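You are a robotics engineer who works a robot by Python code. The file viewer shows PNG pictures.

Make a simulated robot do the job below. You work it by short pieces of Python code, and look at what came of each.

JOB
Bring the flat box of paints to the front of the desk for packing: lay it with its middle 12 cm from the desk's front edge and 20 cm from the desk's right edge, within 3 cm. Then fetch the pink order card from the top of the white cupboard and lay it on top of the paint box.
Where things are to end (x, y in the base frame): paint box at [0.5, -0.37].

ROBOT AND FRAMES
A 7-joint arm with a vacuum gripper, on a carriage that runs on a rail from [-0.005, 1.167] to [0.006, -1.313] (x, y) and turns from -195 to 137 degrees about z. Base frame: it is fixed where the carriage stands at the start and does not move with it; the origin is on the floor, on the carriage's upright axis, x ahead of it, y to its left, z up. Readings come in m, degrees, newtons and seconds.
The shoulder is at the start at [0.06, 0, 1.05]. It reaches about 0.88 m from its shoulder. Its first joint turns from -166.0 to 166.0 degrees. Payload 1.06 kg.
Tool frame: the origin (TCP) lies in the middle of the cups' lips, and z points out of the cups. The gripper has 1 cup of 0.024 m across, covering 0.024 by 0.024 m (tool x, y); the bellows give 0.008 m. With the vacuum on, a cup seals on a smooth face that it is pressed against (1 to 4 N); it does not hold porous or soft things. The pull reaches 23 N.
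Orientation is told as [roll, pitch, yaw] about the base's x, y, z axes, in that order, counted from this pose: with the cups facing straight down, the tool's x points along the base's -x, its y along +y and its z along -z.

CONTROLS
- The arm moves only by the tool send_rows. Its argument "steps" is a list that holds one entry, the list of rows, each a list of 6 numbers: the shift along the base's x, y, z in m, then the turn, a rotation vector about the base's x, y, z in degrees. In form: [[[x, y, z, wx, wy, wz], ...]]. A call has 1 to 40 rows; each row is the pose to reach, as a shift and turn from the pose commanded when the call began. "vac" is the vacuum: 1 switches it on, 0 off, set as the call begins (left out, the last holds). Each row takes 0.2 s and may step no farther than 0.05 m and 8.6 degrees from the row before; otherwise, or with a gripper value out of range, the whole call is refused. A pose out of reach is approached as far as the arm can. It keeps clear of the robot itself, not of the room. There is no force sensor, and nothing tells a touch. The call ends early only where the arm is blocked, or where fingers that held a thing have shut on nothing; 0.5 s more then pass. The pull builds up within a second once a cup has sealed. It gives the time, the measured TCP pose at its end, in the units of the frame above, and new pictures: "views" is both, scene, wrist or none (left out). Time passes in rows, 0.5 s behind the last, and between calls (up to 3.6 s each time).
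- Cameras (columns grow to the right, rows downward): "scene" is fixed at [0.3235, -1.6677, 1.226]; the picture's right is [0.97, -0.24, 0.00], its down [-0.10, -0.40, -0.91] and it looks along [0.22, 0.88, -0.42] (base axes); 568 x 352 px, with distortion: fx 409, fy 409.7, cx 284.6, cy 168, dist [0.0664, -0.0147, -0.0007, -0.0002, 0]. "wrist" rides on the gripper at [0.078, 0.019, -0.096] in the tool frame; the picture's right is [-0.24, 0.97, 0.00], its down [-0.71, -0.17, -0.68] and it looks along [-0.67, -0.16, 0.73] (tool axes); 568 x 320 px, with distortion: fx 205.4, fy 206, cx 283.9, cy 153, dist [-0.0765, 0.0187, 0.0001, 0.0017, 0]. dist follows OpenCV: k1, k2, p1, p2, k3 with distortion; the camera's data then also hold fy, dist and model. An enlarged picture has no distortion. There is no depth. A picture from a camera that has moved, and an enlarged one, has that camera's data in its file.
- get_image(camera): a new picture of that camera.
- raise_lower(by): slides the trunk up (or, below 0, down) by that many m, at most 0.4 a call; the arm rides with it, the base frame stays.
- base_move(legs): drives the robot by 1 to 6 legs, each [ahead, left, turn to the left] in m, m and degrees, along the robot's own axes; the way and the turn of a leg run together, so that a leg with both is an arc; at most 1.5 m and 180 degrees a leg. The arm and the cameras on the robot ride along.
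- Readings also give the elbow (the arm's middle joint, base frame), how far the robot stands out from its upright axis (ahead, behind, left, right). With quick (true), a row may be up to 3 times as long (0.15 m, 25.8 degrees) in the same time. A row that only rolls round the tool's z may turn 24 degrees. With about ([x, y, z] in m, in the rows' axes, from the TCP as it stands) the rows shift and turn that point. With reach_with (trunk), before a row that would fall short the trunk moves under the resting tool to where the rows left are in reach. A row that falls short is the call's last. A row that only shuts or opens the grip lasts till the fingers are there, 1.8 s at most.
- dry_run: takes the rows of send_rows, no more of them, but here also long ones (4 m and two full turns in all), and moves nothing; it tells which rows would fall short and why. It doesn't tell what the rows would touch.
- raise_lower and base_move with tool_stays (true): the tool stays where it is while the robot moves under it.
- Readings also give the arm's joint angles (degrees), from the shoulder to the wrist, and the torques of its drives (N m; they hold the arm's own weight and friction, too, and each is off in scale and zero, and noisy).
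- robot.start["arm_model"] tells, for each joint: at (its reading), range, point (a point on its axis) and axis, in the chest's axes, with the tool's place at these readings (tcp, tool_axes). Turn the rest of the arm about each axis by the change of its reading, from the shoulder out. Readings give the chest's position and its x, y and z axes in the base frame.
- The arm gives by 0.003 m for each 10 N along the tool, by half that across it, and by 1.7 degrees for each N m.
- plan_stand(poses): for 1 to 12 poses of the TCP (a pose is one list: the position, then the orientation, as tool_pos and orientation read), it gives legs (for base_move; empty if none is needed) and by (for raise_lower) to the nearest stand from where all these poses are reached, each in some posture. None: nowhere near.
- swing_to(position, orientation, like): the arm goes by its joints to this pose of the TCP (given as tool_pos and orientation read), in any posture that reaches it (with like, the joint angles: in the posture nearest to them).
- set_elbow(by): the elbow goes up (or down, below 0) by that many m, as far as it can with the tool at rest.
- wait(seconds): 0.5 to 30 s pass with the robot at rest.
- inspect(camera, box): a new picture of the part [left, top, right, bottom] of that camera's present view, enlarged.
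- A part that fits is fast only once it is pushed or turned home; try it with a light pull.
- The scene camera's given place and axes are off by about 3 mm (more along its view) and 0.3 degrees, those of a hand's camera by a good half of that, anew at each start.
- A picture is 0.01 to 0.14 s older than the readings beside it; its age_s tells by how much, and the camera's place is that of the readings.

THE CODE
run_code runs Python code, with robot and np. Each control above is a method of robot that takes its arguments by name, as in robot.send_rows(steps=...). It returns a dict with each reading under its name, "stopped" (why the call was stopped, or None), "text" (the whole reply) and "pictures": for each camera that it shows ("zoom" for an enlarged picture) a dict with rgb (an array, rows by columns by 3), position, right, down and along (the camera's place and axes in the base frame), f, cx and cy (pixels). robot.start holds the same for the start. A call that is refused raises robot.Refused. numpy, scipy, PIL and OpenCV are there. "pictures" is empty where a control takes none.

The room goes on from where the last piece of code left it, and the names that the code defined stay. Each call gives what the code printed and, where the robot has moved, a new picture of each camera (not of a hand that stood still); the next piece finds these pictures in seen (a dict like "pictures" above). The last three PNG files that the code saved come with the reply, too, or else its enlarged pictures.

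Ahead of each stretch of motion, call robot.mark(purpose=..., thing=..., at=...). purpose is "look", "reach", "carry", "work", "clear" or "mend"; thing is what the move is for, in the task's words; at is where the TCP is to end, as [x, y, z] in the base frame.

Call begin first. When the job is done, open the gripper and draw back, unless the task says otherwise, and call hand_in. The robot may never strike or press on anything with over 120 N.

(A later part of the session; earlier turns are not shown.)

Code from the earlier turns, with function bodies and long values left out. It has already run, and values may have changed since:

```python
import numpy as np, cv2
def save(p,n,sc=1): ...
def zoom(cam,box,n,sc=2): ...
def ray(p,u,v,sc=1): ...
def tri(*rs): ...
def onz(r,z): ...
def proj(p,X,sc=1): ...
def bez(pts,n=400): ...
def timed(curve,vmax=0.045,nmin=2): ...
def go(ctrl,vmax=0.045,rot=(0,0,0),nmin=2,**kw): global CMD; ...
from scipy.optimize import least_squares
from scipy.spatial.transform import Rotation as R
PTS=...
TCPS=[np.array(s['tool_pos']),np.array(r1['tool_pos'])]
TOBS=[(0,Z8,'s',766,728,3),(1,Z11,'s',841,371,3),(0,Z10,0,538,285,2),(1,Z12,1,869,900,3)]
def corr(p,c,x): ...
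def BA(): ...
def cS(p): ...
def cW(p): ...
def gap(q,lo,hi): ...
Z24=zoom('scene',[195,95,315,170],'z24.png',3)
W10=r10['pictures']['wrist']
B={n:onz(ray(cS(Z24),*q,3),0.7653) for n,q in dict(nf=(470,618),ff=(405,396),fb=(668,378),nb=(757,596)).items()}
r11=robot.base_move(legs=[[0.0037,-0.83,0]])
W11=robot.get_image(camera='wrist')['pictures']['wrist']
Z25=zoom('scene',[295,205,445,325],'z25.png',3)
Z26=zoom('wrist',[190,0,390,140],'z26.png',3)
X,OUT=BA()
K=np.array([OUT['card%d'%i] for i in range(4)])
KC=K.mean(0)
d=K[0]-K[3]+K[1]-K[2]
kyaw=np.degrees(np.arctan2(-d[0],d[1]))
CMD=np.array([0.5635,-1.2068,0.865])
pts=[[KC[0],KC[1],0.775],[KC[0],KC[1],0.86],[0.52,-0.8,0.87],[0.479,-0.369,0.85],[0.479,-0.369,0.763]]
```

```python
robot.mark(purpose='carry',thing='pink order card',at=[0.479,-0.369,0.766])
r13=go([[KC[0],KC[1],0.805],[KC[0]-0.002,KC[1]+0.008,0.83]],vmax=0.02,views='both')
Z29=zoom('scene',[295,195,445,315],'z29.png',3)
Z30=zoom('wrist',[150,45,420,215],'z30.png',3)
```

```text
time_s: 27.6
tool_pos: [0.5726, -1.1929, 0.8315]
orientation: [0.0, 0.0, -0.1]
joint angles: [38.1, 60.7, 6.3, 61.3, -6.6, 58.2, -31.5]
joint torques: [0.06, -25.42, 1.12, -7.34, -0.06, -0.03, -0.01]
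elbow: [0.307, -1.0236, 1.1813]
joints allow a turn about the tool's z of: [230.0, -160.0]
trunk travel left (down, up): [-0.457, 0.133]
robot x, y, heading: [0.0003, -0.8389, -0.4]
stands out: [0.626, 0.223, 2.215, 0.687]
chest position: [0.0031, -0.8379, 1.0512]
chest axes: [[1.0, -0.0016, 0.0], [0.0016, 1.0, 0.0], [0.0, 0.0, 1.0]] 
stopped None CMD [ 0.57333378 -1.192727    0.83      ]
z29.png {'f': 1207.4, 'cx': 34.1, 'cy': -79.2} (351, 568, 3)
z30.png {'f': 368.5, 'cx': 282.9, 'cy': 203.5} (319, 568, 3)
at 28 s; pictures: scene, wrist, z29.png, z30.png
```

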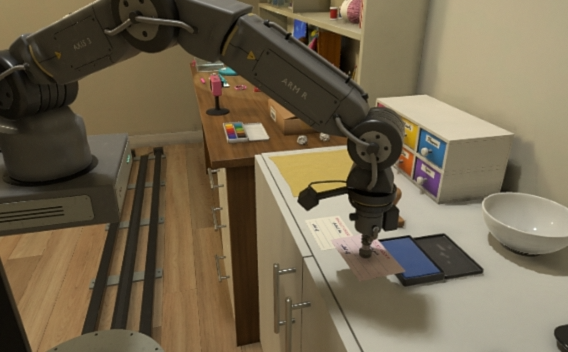

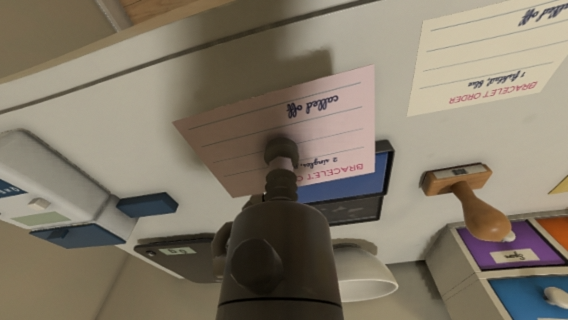

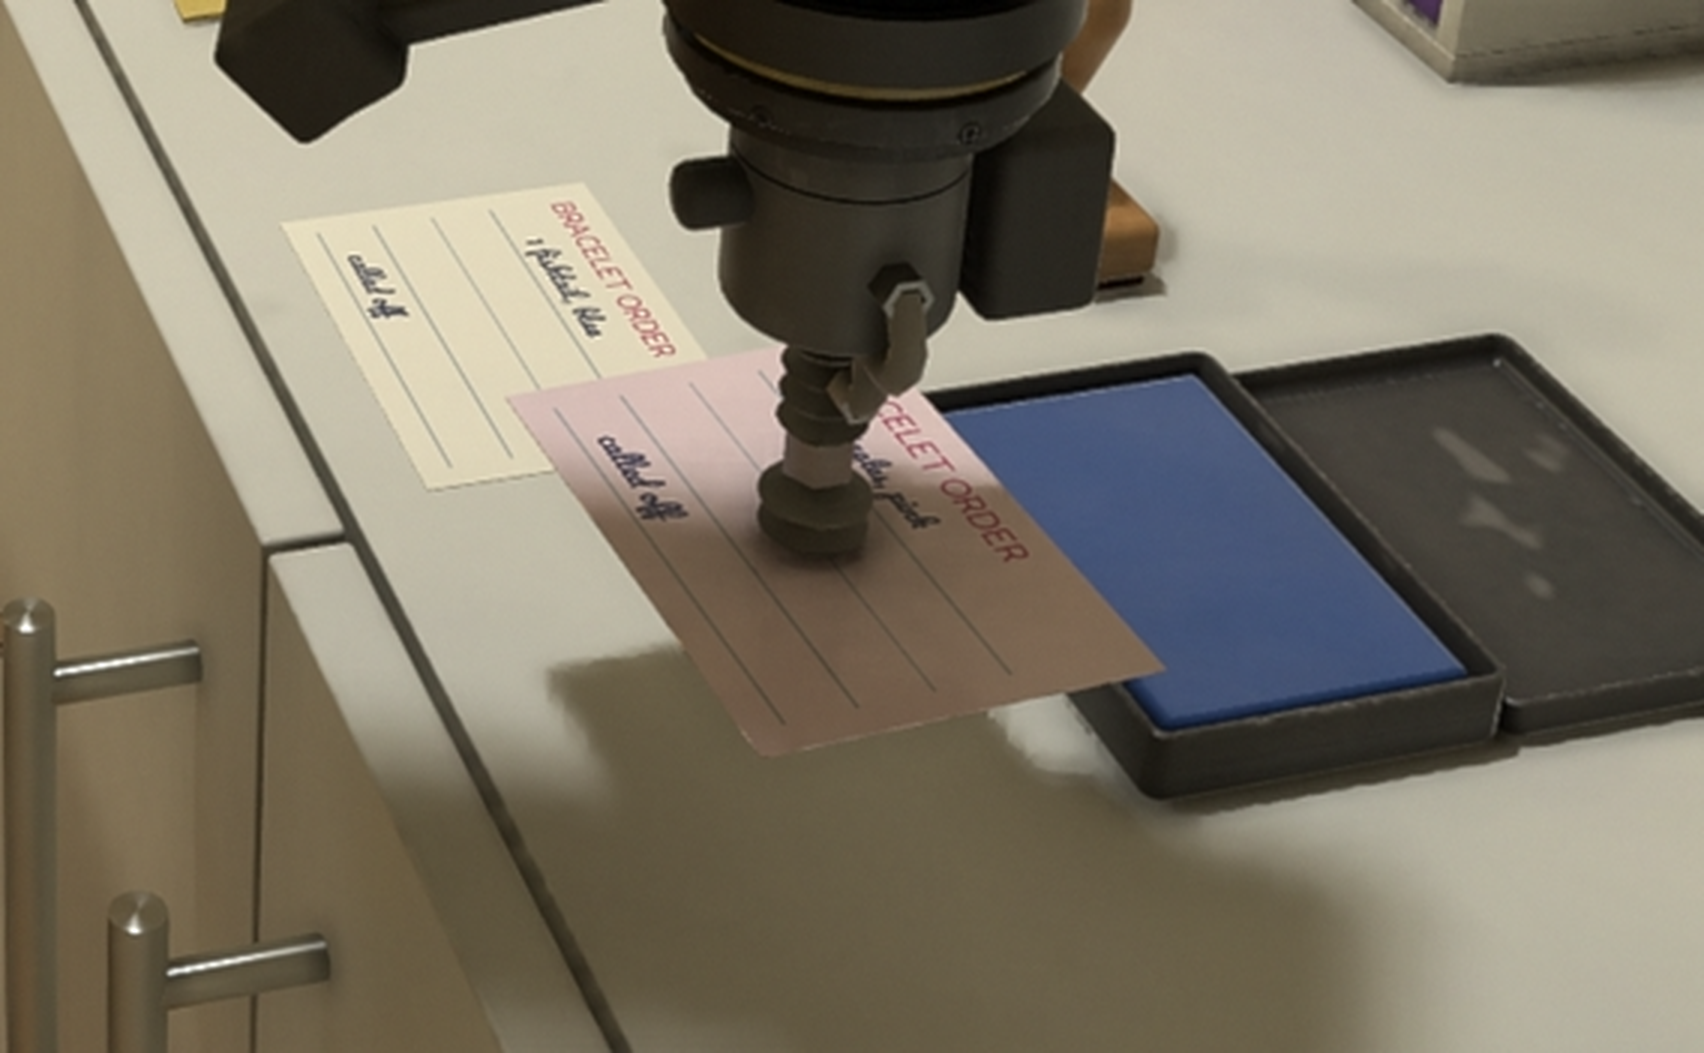

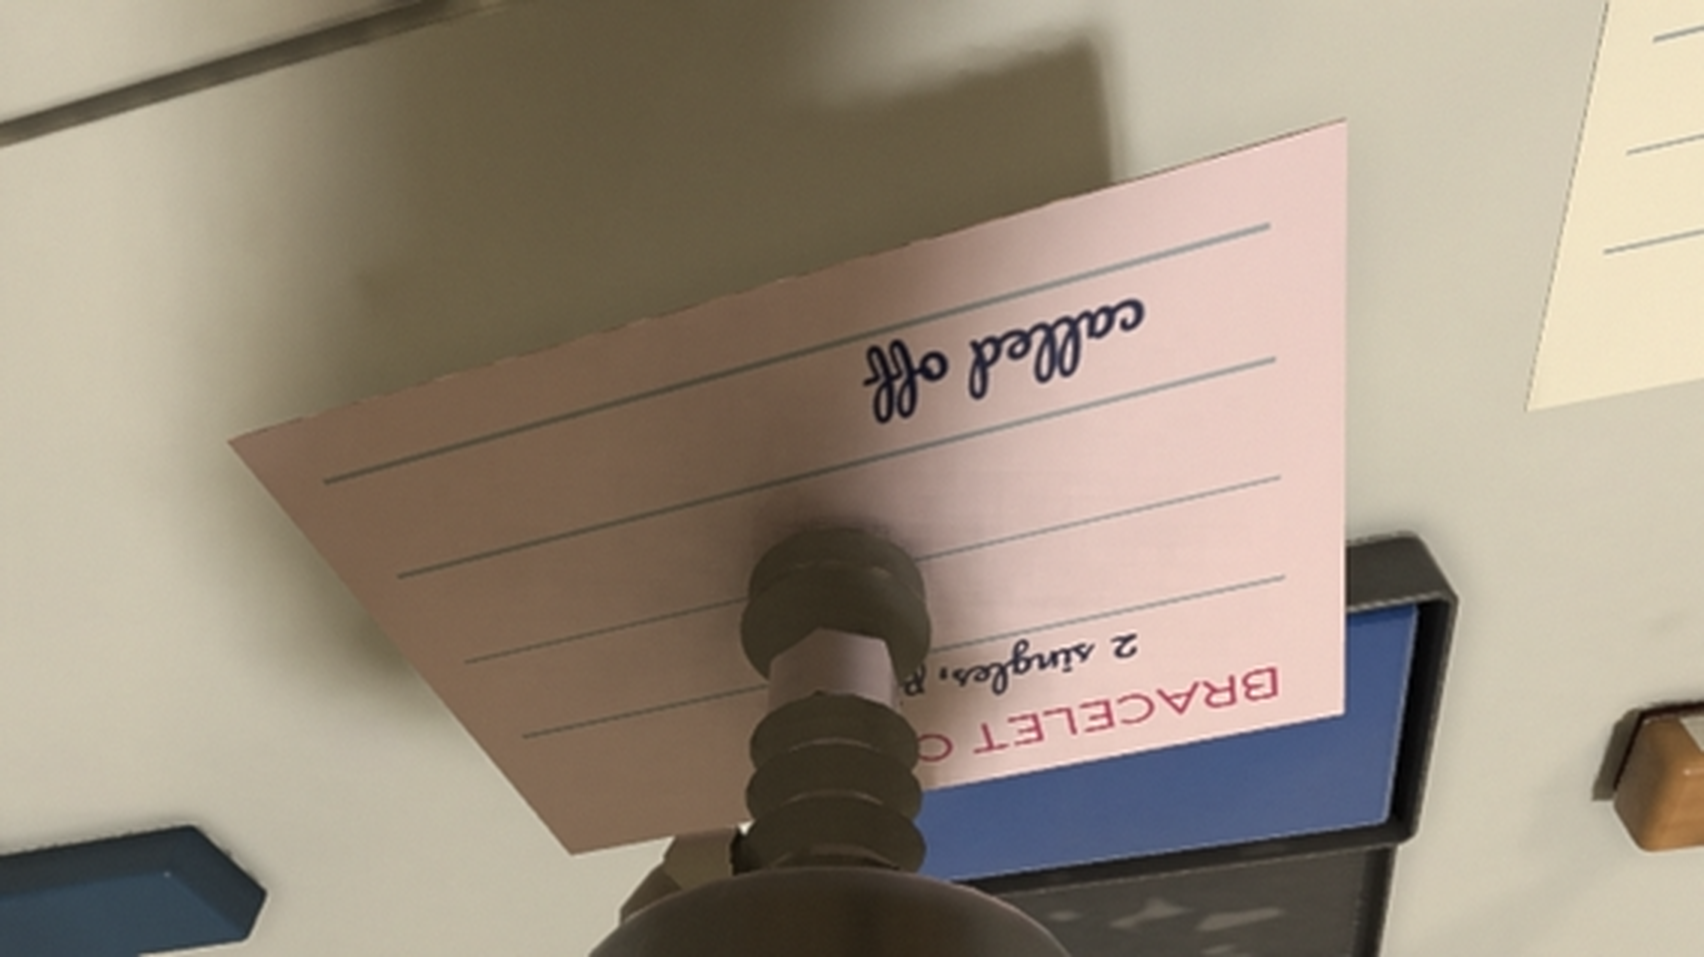

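```python
tp=np.array(r13['tool_pos'])
for a,b in [((506,398),(1346,120)),((1168,669),(571,855)),((766,758),(227,441))]:
    q,e=tri(ray(cS(Z29),*a,3),ray(cW(Z30),*b,3));print(q,e,(q-tp).round(4))
def pnp(p,uv,sc):
    obj=np.array([[-.037,.0526,0],[.037,.0526,0],[.037,-.0526,0],[-.037,-.0526,0]])
    f=lambda x:np.concatenate([proj(p,R.from_rotvec(x[3:]).apply(o)+x[:3],sc)-q for o,q in zip(obj,uv)])
    o=ray(p,*np.mean(uv,0),sc);sol=least_squares(f,np.r_[o[0]+o[1]*0.13,0,0,0]);return sol.x[:3],np.degrees(sol.x[3:]),sol.cost
c,a,e=pnp(cW(Z30),[(1346,120),(1344,713),(571,855),(227,441)],3);print(c-tp,a,e)
Z31=zoom('scene',[345,232,390,266],'z31.png',3)
Z32=zoom('wrist',[230,110,340,180],'z32.png',2)
```

```text
[ 0.5353 -1.1394  0.8337] [0.0001, 0.0001] [-0.0373  0.0535  0.0022]
[ 0.6149 -1.2427  0.8363] [0.0003, 0.0003] [ 0.0423 -0.0498  0.0048]
[ 0.5406 -1.2473  0.836 ] [0.0002, 0.0002] [-0.032  -0.0544  0.0045]
[0.0007392  0.00176727 0.00633475] [-0.09077568 -0.07689553  3.25739275] 0.018755359046154007
z31.png {'f': 4242.3, 'cx': -571.6, 'cy': -659.0} (351, 568, 3)
z32.png {'f': 931.2, 'cx': 279.2, 'cy': 196.1} (319, 568, 3)
at 28 s; pictures: z31.png, z32.png
```

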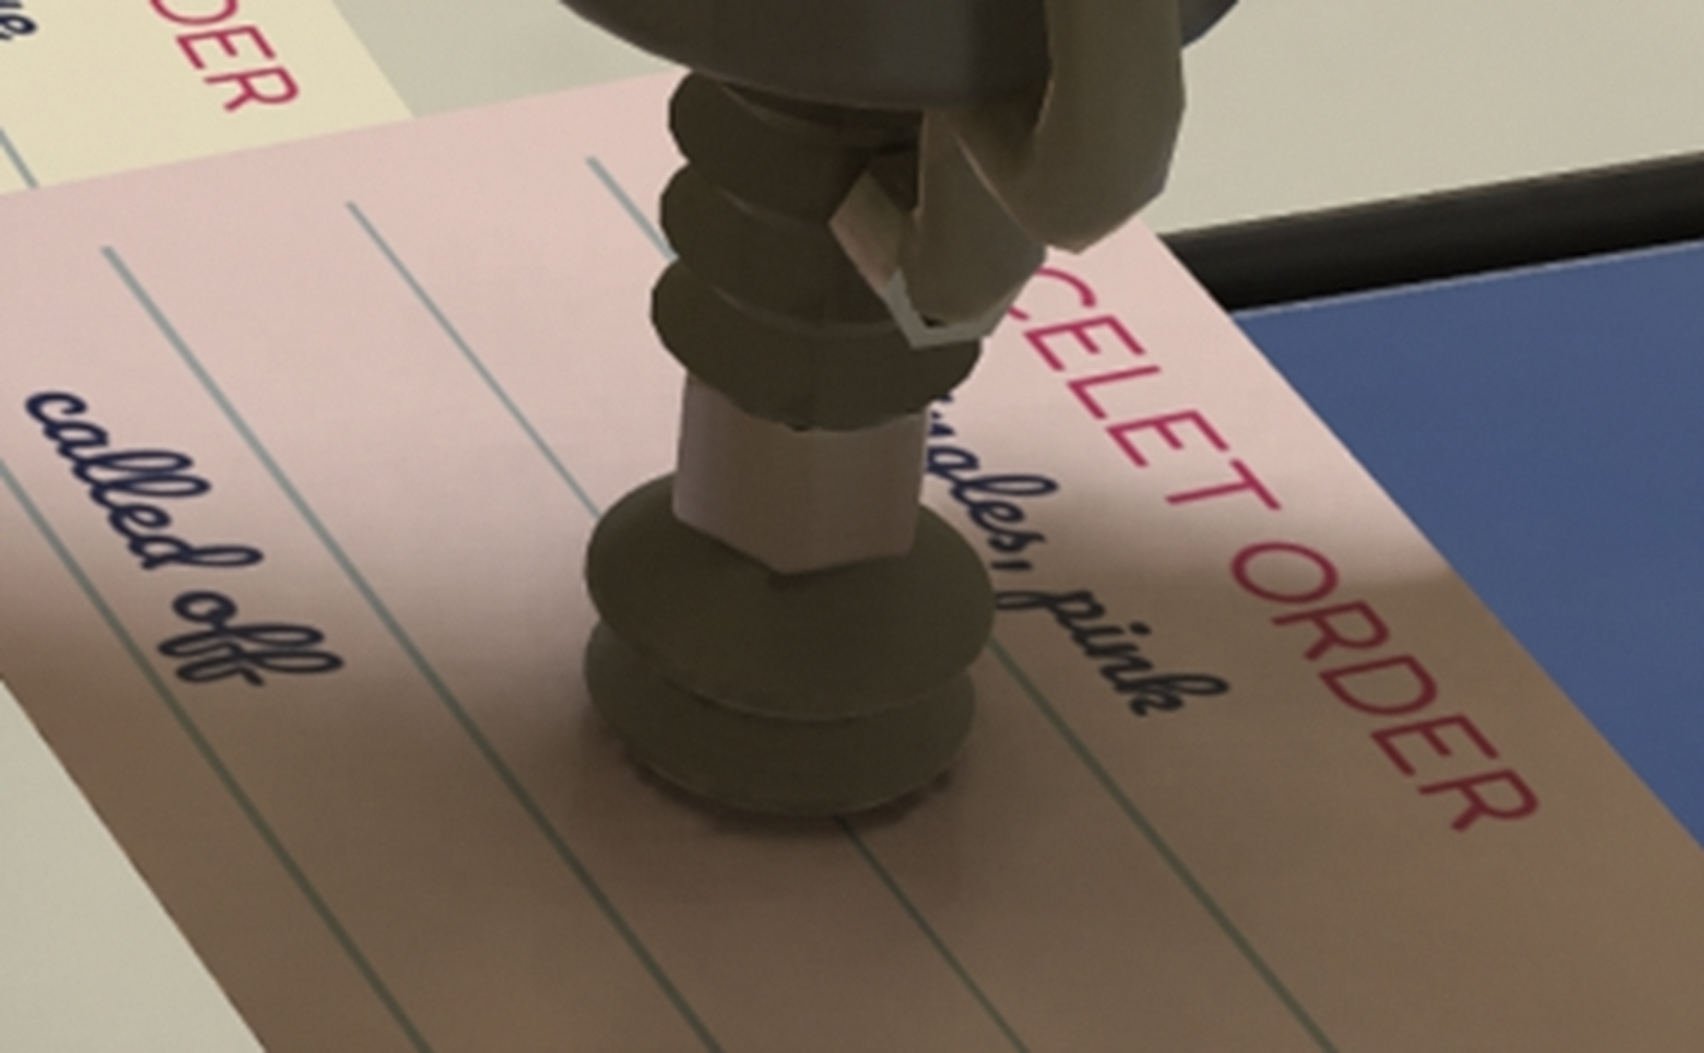

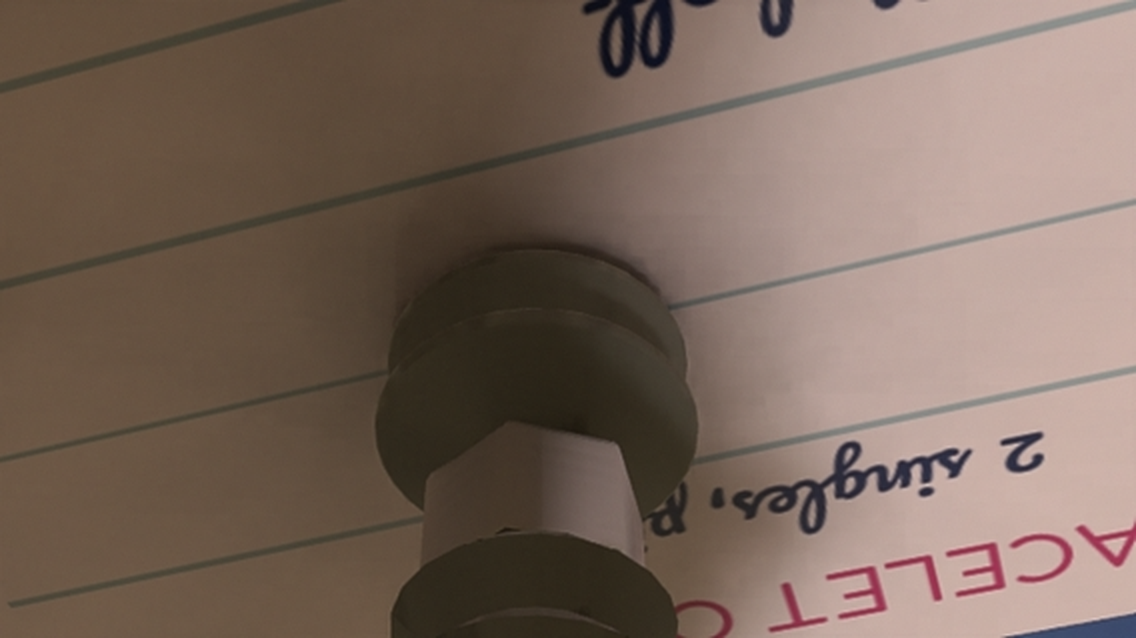

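```python
robot.mark(purpose='carry',thing='pink order card',at=[0.4795,-0.371,0.764])
D=np.array([0.4795,-0.371])
r14=go([[0.565,-1.16,0.875],[0.52,-0.78,0.86],[D[0],D[1],0.89],[D[0],D[1],0.785]],vmax=0.046,rot=(0,0,-4.4),views='both')
Z33=zoom('scene',[205,105,285,155],'z33.png',3)
W14=r14['pictures']['wrist'];save(W14,'w14.png',3)
```

```text
time_s: 33.6
tool_pos: [0.4767, -0.3717, 0.784]
orientation: [0.1, 0.0, -4.3]
joint angles: [-44.7, 66.0, 7.3, 59.4, -8.1, 55.0, 56.5]
joint torques: [-0.18, -25.96, 1.1, -6.65, -0.05, -0.21, 0.04]
elbow: [0.289, -0.6094, 1.153]
joints allow a turn about the tool's z of: [130.0, -250.0]
trunk travel left (down, up): [-0.457, 0.133]
robot x, y, heading: [0.0003, -0.8389, -0.4]
stands out: [0.529, 0.223, 2.215, 0.687]
chest position: [0.0031, -0.8378, 1.0512]
chest axes: [[1.0, -0.0016, 0.0], [0.0016, 1.0, 0.0], [0.0, 0.0, 1.0]] 
stopped None CMD [ 0.4795 -0.371   0.785 ]
z33.png {'f': 2882.5, 'cx': 562.2, 'cy': 442.3} (351, 568, 3)
at 34 s; pictures: scene, wrist, z33.png, w14.png
```

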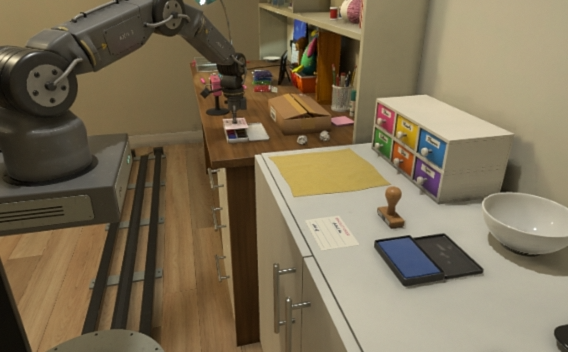

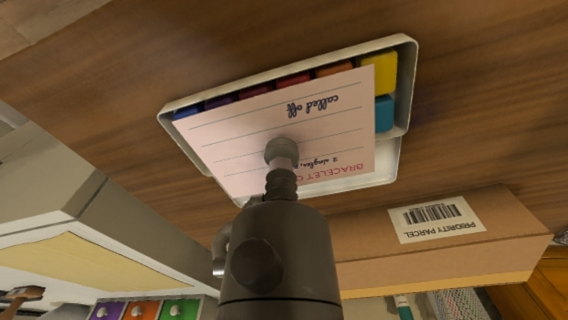

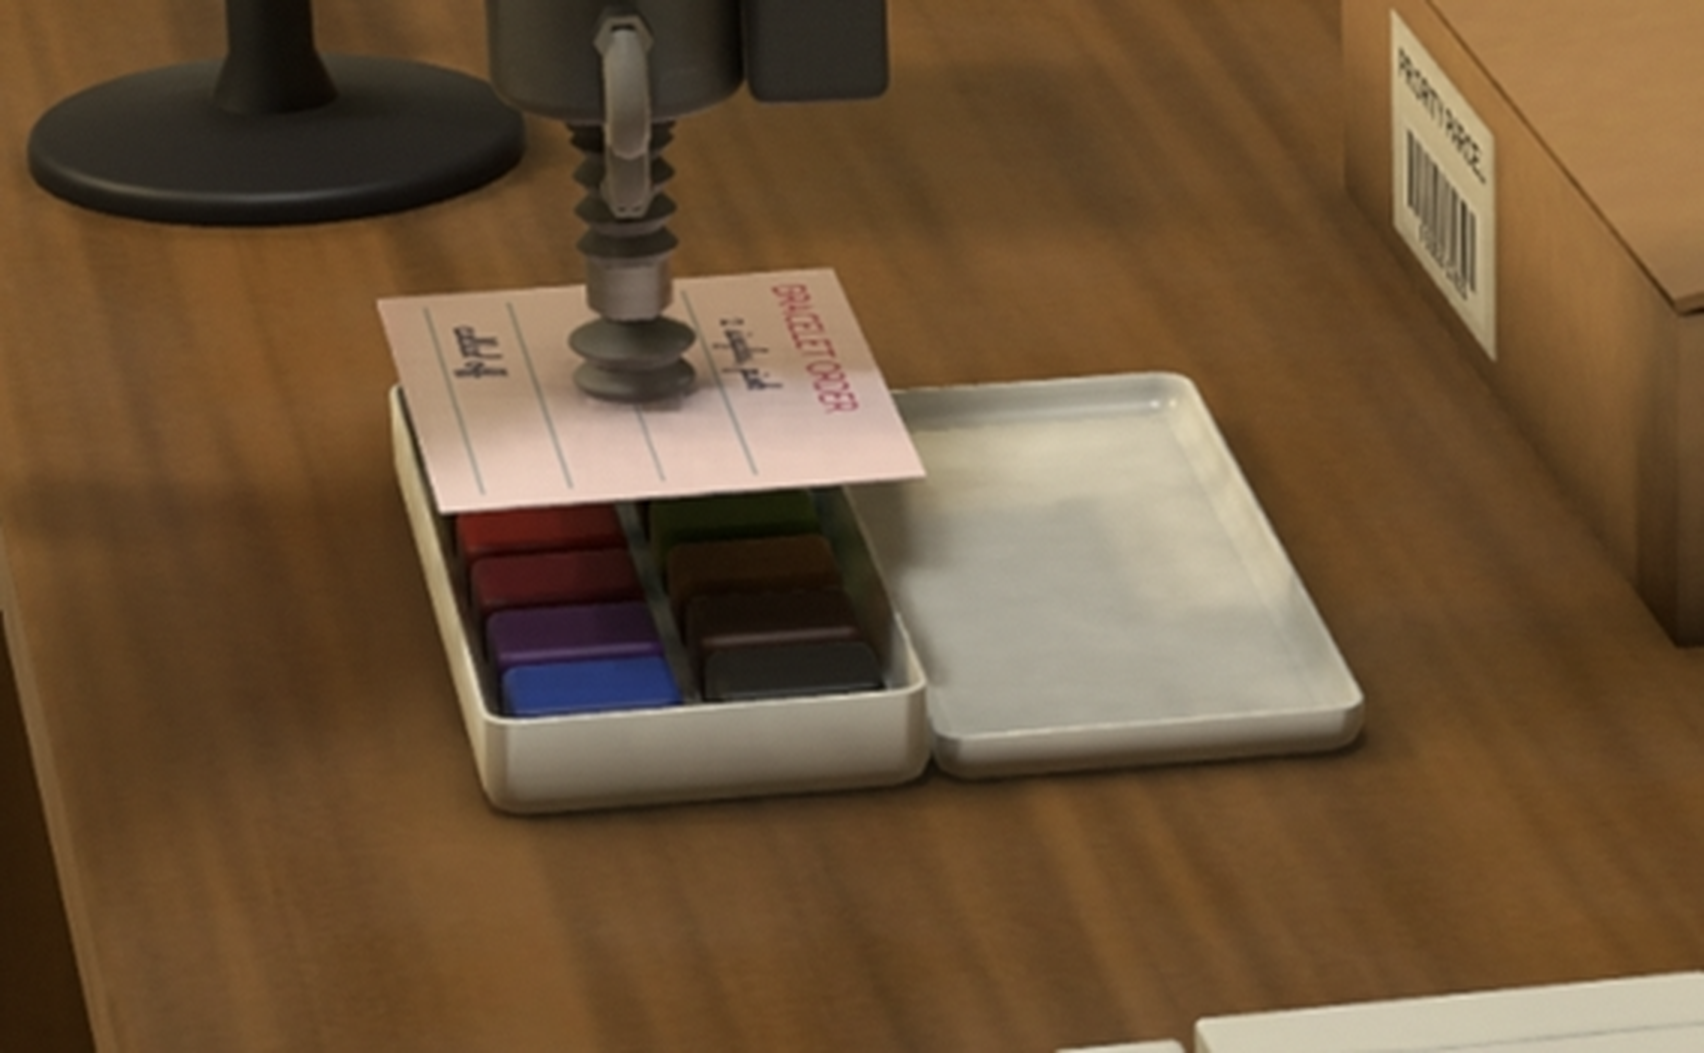

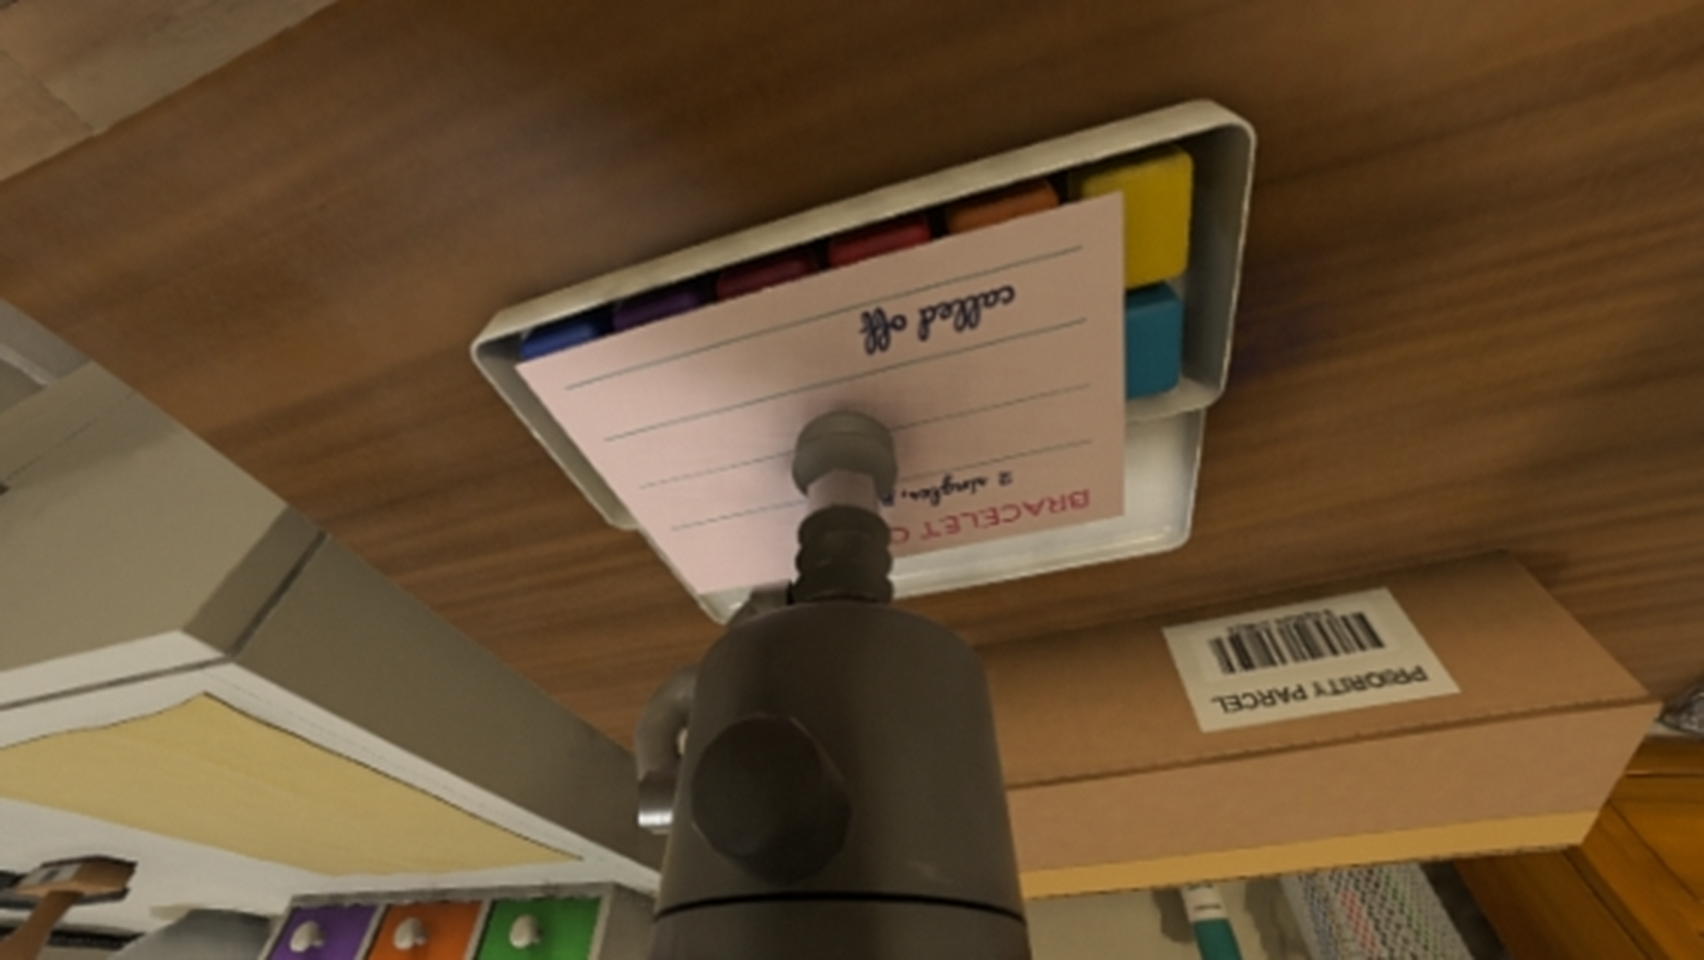

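```python
kc=np.mean([onz(ray(cS(Z33),*q,3),0.789) for q in [(377,300),(833,268),(927,476),(441,513)]],0)
tc=np.mean([onz(ray(cS(Z24),*q,3),0.7653) for q in [(470,618),(405,396),(668,378),(757,596)]],0)
kw=np.mean([onz(ray(cW(W14),*q,3),0.7895) for q in [(515,366),(1122,192)]],0)
tw=np.mean([onz(ray(cW(W14),*q,3),0.7653) for q in [(474,346),(1250,124)]],0)
print(kc,tc,kw,tw)
dxy=np.clip((tc-kc)[:2]+[0.001,0],-0.006,0.006);print(dxy)
E=CMD[:2]+dxy
robot.mark(purpose='carry',thing='pink order card',at=[float(E[0]),float(E[1]),0.7685])
r15=go([[E[0],E[1],0.778],[E[0],E[1],0.7685]],vmax=0.008,views='none')
robot.mark(purpose='clear',thing='pink order card',at=[float(E[0]),float(E[1]),0.80])
r16=robot.send_rows(steps=[[[0,0,0,0,0,0]]],vac=0);print(r16['text'])
Z34=zoom('scene',[205,105,285,155],'z34.png',3)
Z35=zoom('wrist',[150,45,420,215],'z35.png',3)
```

```text
[ 0.47945 -0.3705   0.789  ] [ 0.478725 -0.36985   0.7653  ] [ 0.4417 -0.3698  0.7895] [ 0.446   -0.36805  0.7653 ]
[0.000275 0.00065 ]
time_s: 34.7
tool_pos: [0.4799, -0.371, 0.7689]
orientation: [0.1, 0.0, -4.3]
joint angles: [-44.8, 68.2, 7.2, 57.8, -8.1, 54.4, 56.4]
joint torques: [0.01, -25.96, 1.33, -6.7, -0.04, -0.15, -0.03]
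elbow: [0.291, -0.607, 1.1381]
joints allow a turn about the tool's z of: [130.0, -250.0]
trunk travel left (down, up): [-0.457, 0.133]
robot x, y, heading: [0.0003, -0.8389, -0.4]
stands out: [0.531, 0.223, 2.215, 0.687]
chest position: [0.0031, -0.8378, 1.0513]
chest axes: [[1.0, -0.0016, 0.0], [0.0016, 1.0, 0.0], [0.0, 0.0, 1.0]] 
stopped None CMD [ 0.479775 -0.37035   0.7685  ]
time_s: 35.5
tool_pos: [0.4798, -0.371, 0.7689]
orientation: [0.1, 0.0, -4.3]
joint angles: [-44.8, 68.2, 7.2, 57.8, -8.1, 54.4, 56.4]
joint torques: [0.21, -20.87, 0.86, -4.85, -0.04, -0.14, -0.03]
elbow: [0.291, -0.607, 1.1381]
joints allow a turn about the tool's z of: [130.0, -250.0]
trunk travel left (down, up): [-0.457, 0.133]
robot x, y, heading: [0.0003, -0.8389, -0.4]
stands out: [0.531, 0.223, 2.215, 0.687]
chest position: [0.0031, -0.8378, 1.0512]
chest axes: [[1.0, -0.0016, 0.0], [0.0016, 1.0, 0.0], [0.0, 0.0, 1.0]]
z34.png {'f': 2882.5, 'cx': 562.2, 'cy': 442.3} (351, 568, 3)
z35.png {'f': 368.5, 'cx': 282.9, 'cy': 203.5} (319, 568, 3)
at 36 s; pictures: scene, wrist, z34.png, z35.png
```

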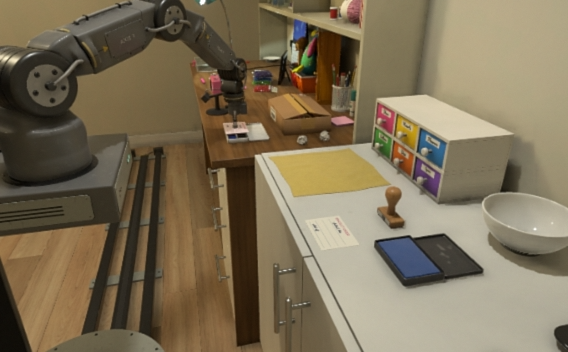

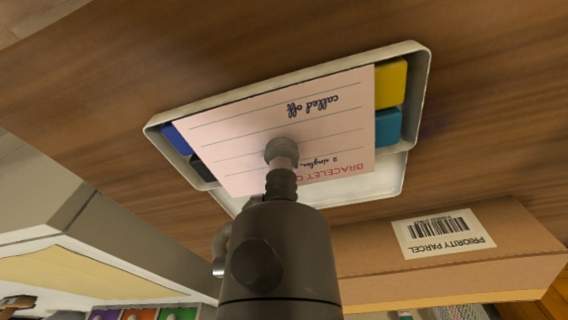

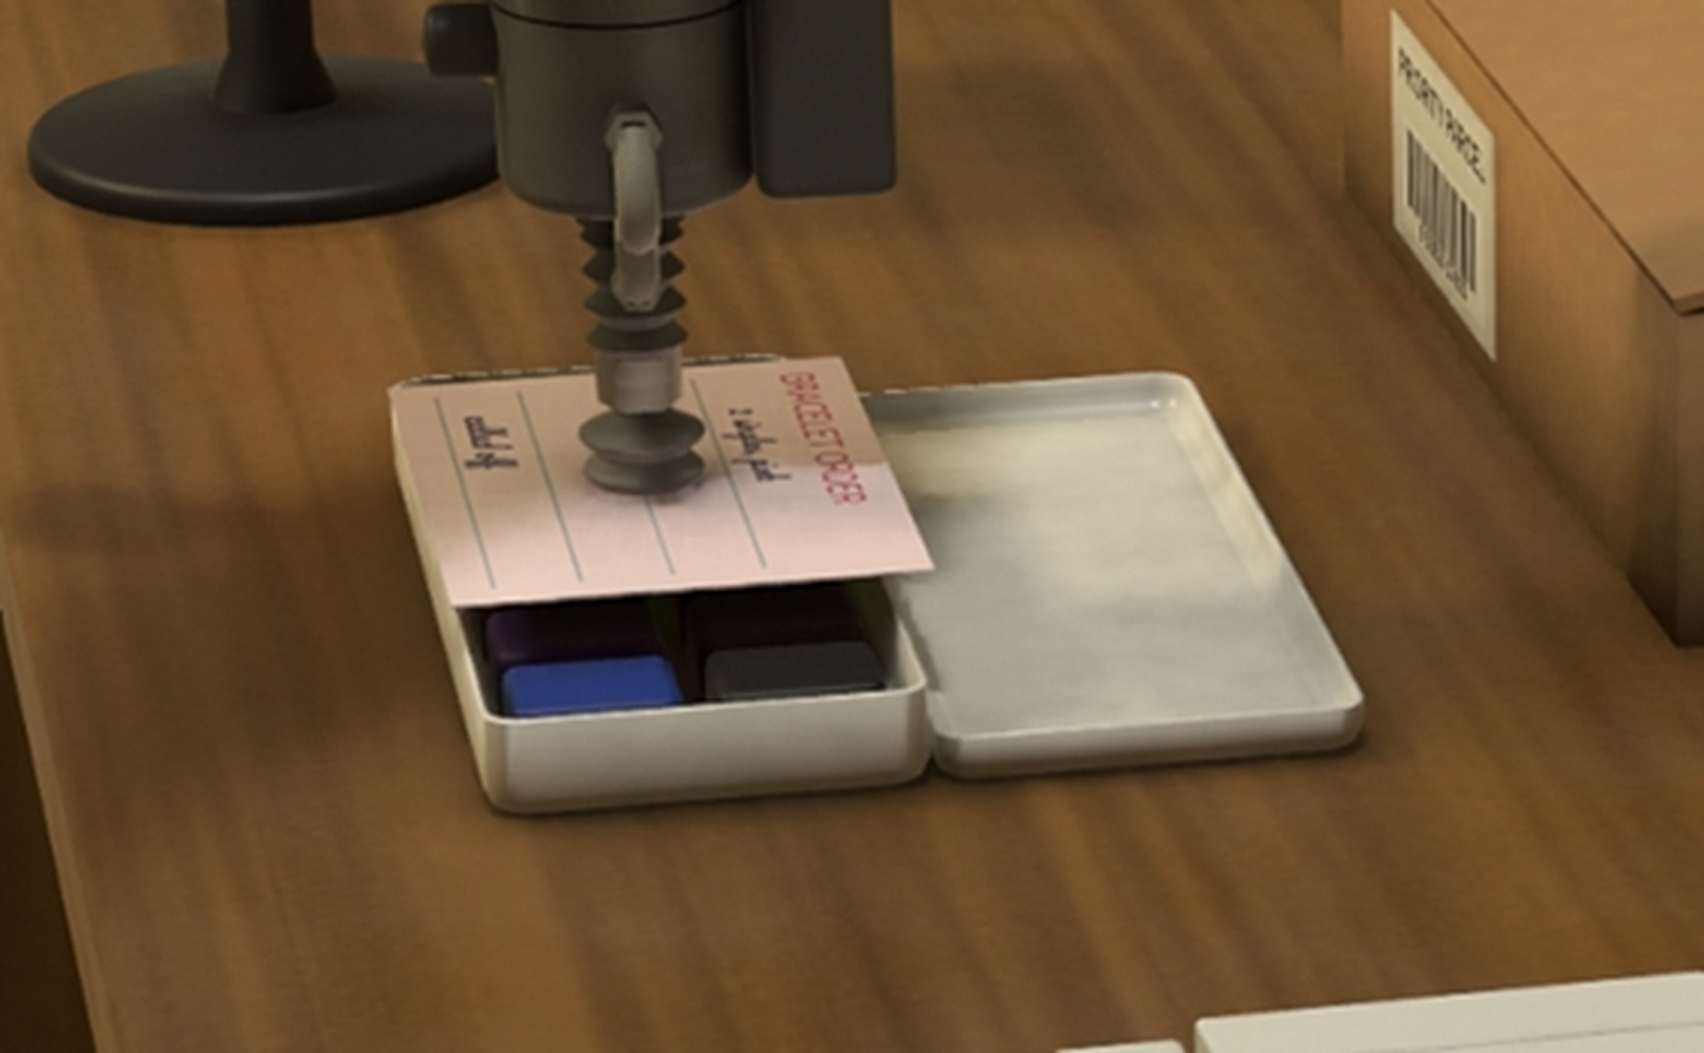

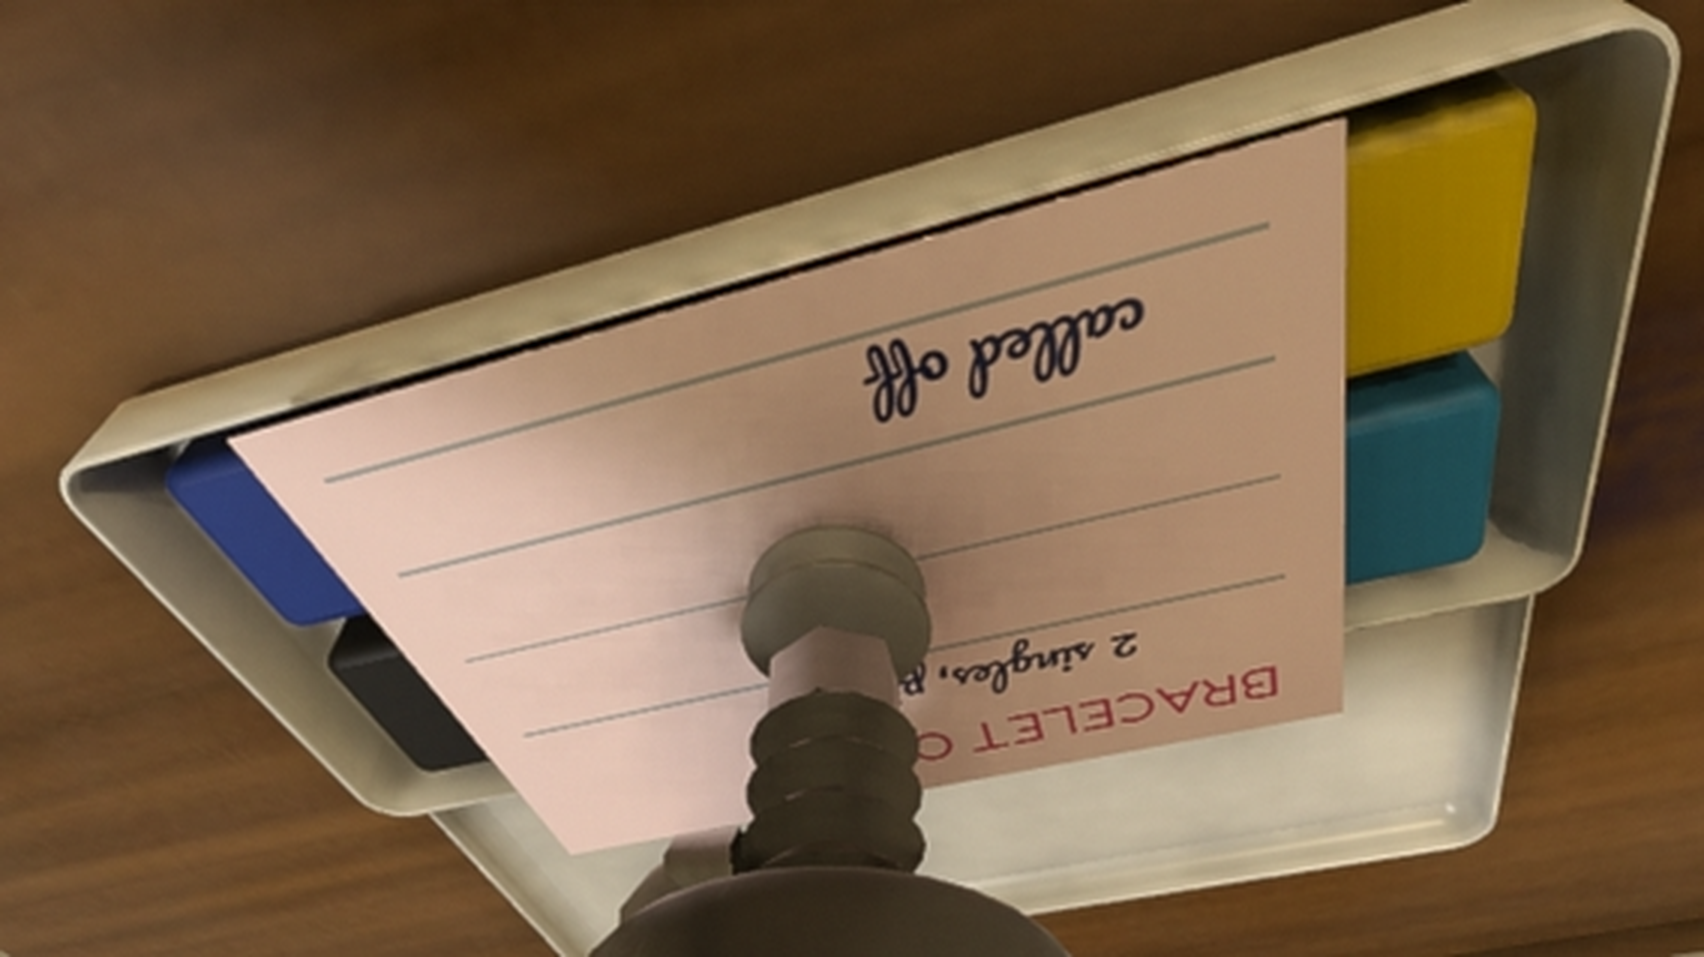

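```python
r17=robot.wait(seconds=2.0);print(r17['text'])
Z36=zoom('scene',[205,105,285,155],'z36.png',3)
Z37=zoom('wrist',[150,45,420,215],'z37.png',3)
```

```text
time_s: 37.5
tool_pos: [0.4798, -0.371, 0.7689]
orientation: [0.1, 0.0, -4.3]
joint angles: [-44.8, 68.2, 7.2, 57.8, -8.1, 54.4, 56.4]
joint torques: [0.04, -20.78, 0.98, -4.73, -0.05, -0.13, -0.02]
elbow: [0.291, -0.607, 1.1381]
trunk travel left (down, up): [-0.457, 0.133]
robot x, y, heading: [0.0003, -0.8389, -0.4]
stands out: [0.531, 0.223, 2.215, 0.687]
chest position: [0.0031, -0.8378, 1.0512]
chest axes: [[1.0, -0.0016, 0.0], [0.0016, 1.0, 0.0], [0.0, 0.0, 1.0]]
z36.png {'f': 2882.5, 'cx': 562.2, 'cy': 442.3} (351, 568, 3)
z37.png {'f': 368.5, 'cx': 282.9, 'cy': 203.5} (319, 568, 3)
at 38 s; pictures: scene, wrist, z36.png, z37.png
```

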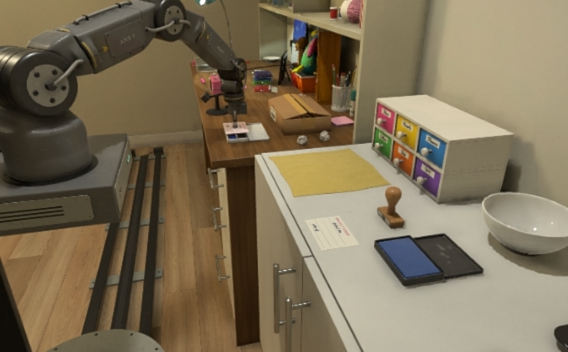

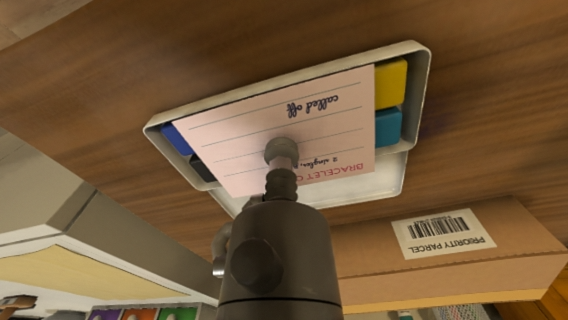

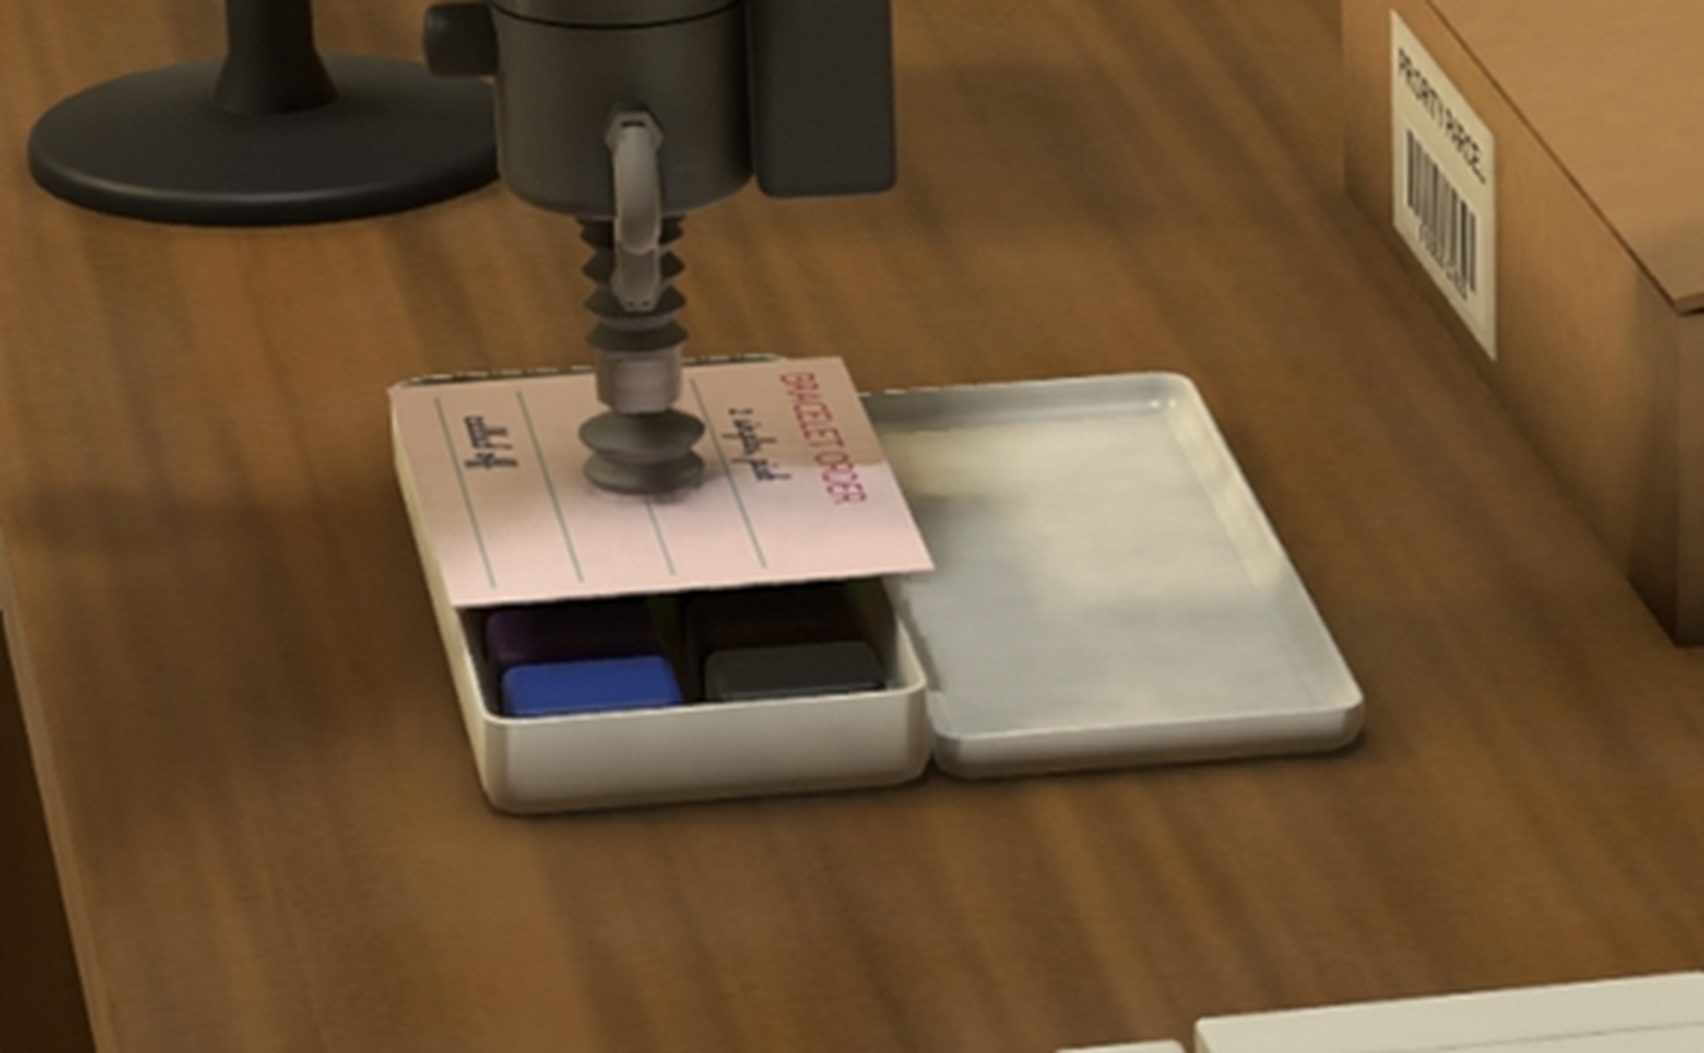

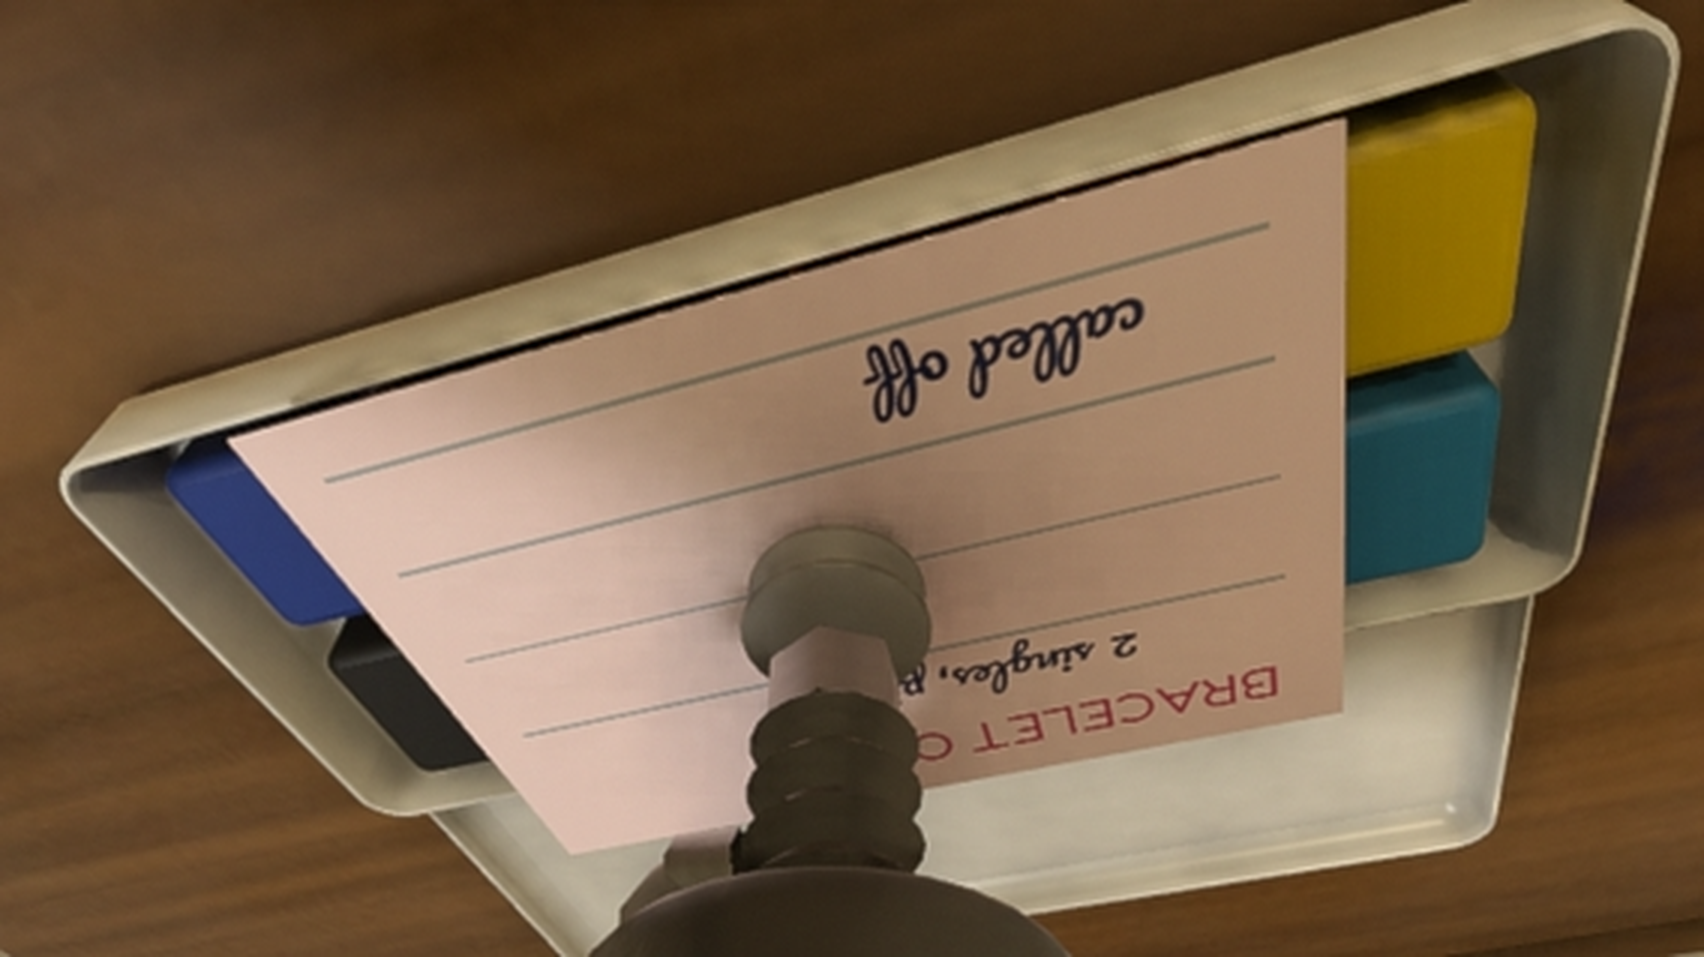

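```python
AX=np.array([np.sin(np.radians(1.1)),np.cos(np.radians(1.1)),0])
UX=np.array([AX[1],-AX[0],0])
OFF=0.0368*UX+np.array([0,0,-0.0045])
TH=0.0
def pose_edge(Eg,th,s=0.0):
    return np.array(Eg)+R.from_rotvec(-np.radians(th)*AX).apply(OFF+s*UX)
EG0=CMD-OFF;print(EG0)
EG=np.array([0.454,EG0[1],0.7615])
rows=[list(pose_edge(EG,t,s_)-CMD)+list(-(t-TH)*AX) for t,s_ in [(12,0),(25,0),(45,0),(60,0),(75,0),(75,0.055)]]
print(np.round(rows,3));print(robot.dry_run(steps=[rows])['text'])
```

```text
[ 0.44298178 -0.36964353  0.773     ]
[[ 1.1000e-02 -0.0000e+00 -4.0000e-03 -2.3000e-01 -1.1998e+01 -0.0000e+00]
 [ 9.0000e-03  0.0000e+00  4.0000e-03 -4.8000e-01 -2.4995e+01 -0.0000e+00]
 [ 3.0000e-03  0.0000e+00  1.6000e-02 -8.6400e-01 -4.4992e+01 -0.0000e+00]
 [-3.0000e-03  0.0000e+00  2.3000e-02 -1.1520e+00 -5.9989e+01 -0.0000e+00]
 [-1.2000e-02  0.0000e+00  2.7000e-02 -1.4400e+00 -7.4986e+01 -0.0000e+00]
 [ 2.0000e-03  0.0000e+00  8.1000e-02 -1.4400e+00 -7.4986e+01 -0.0000e+00]]
every row is in reach
at 38 s; pictures: scene, wrist
```

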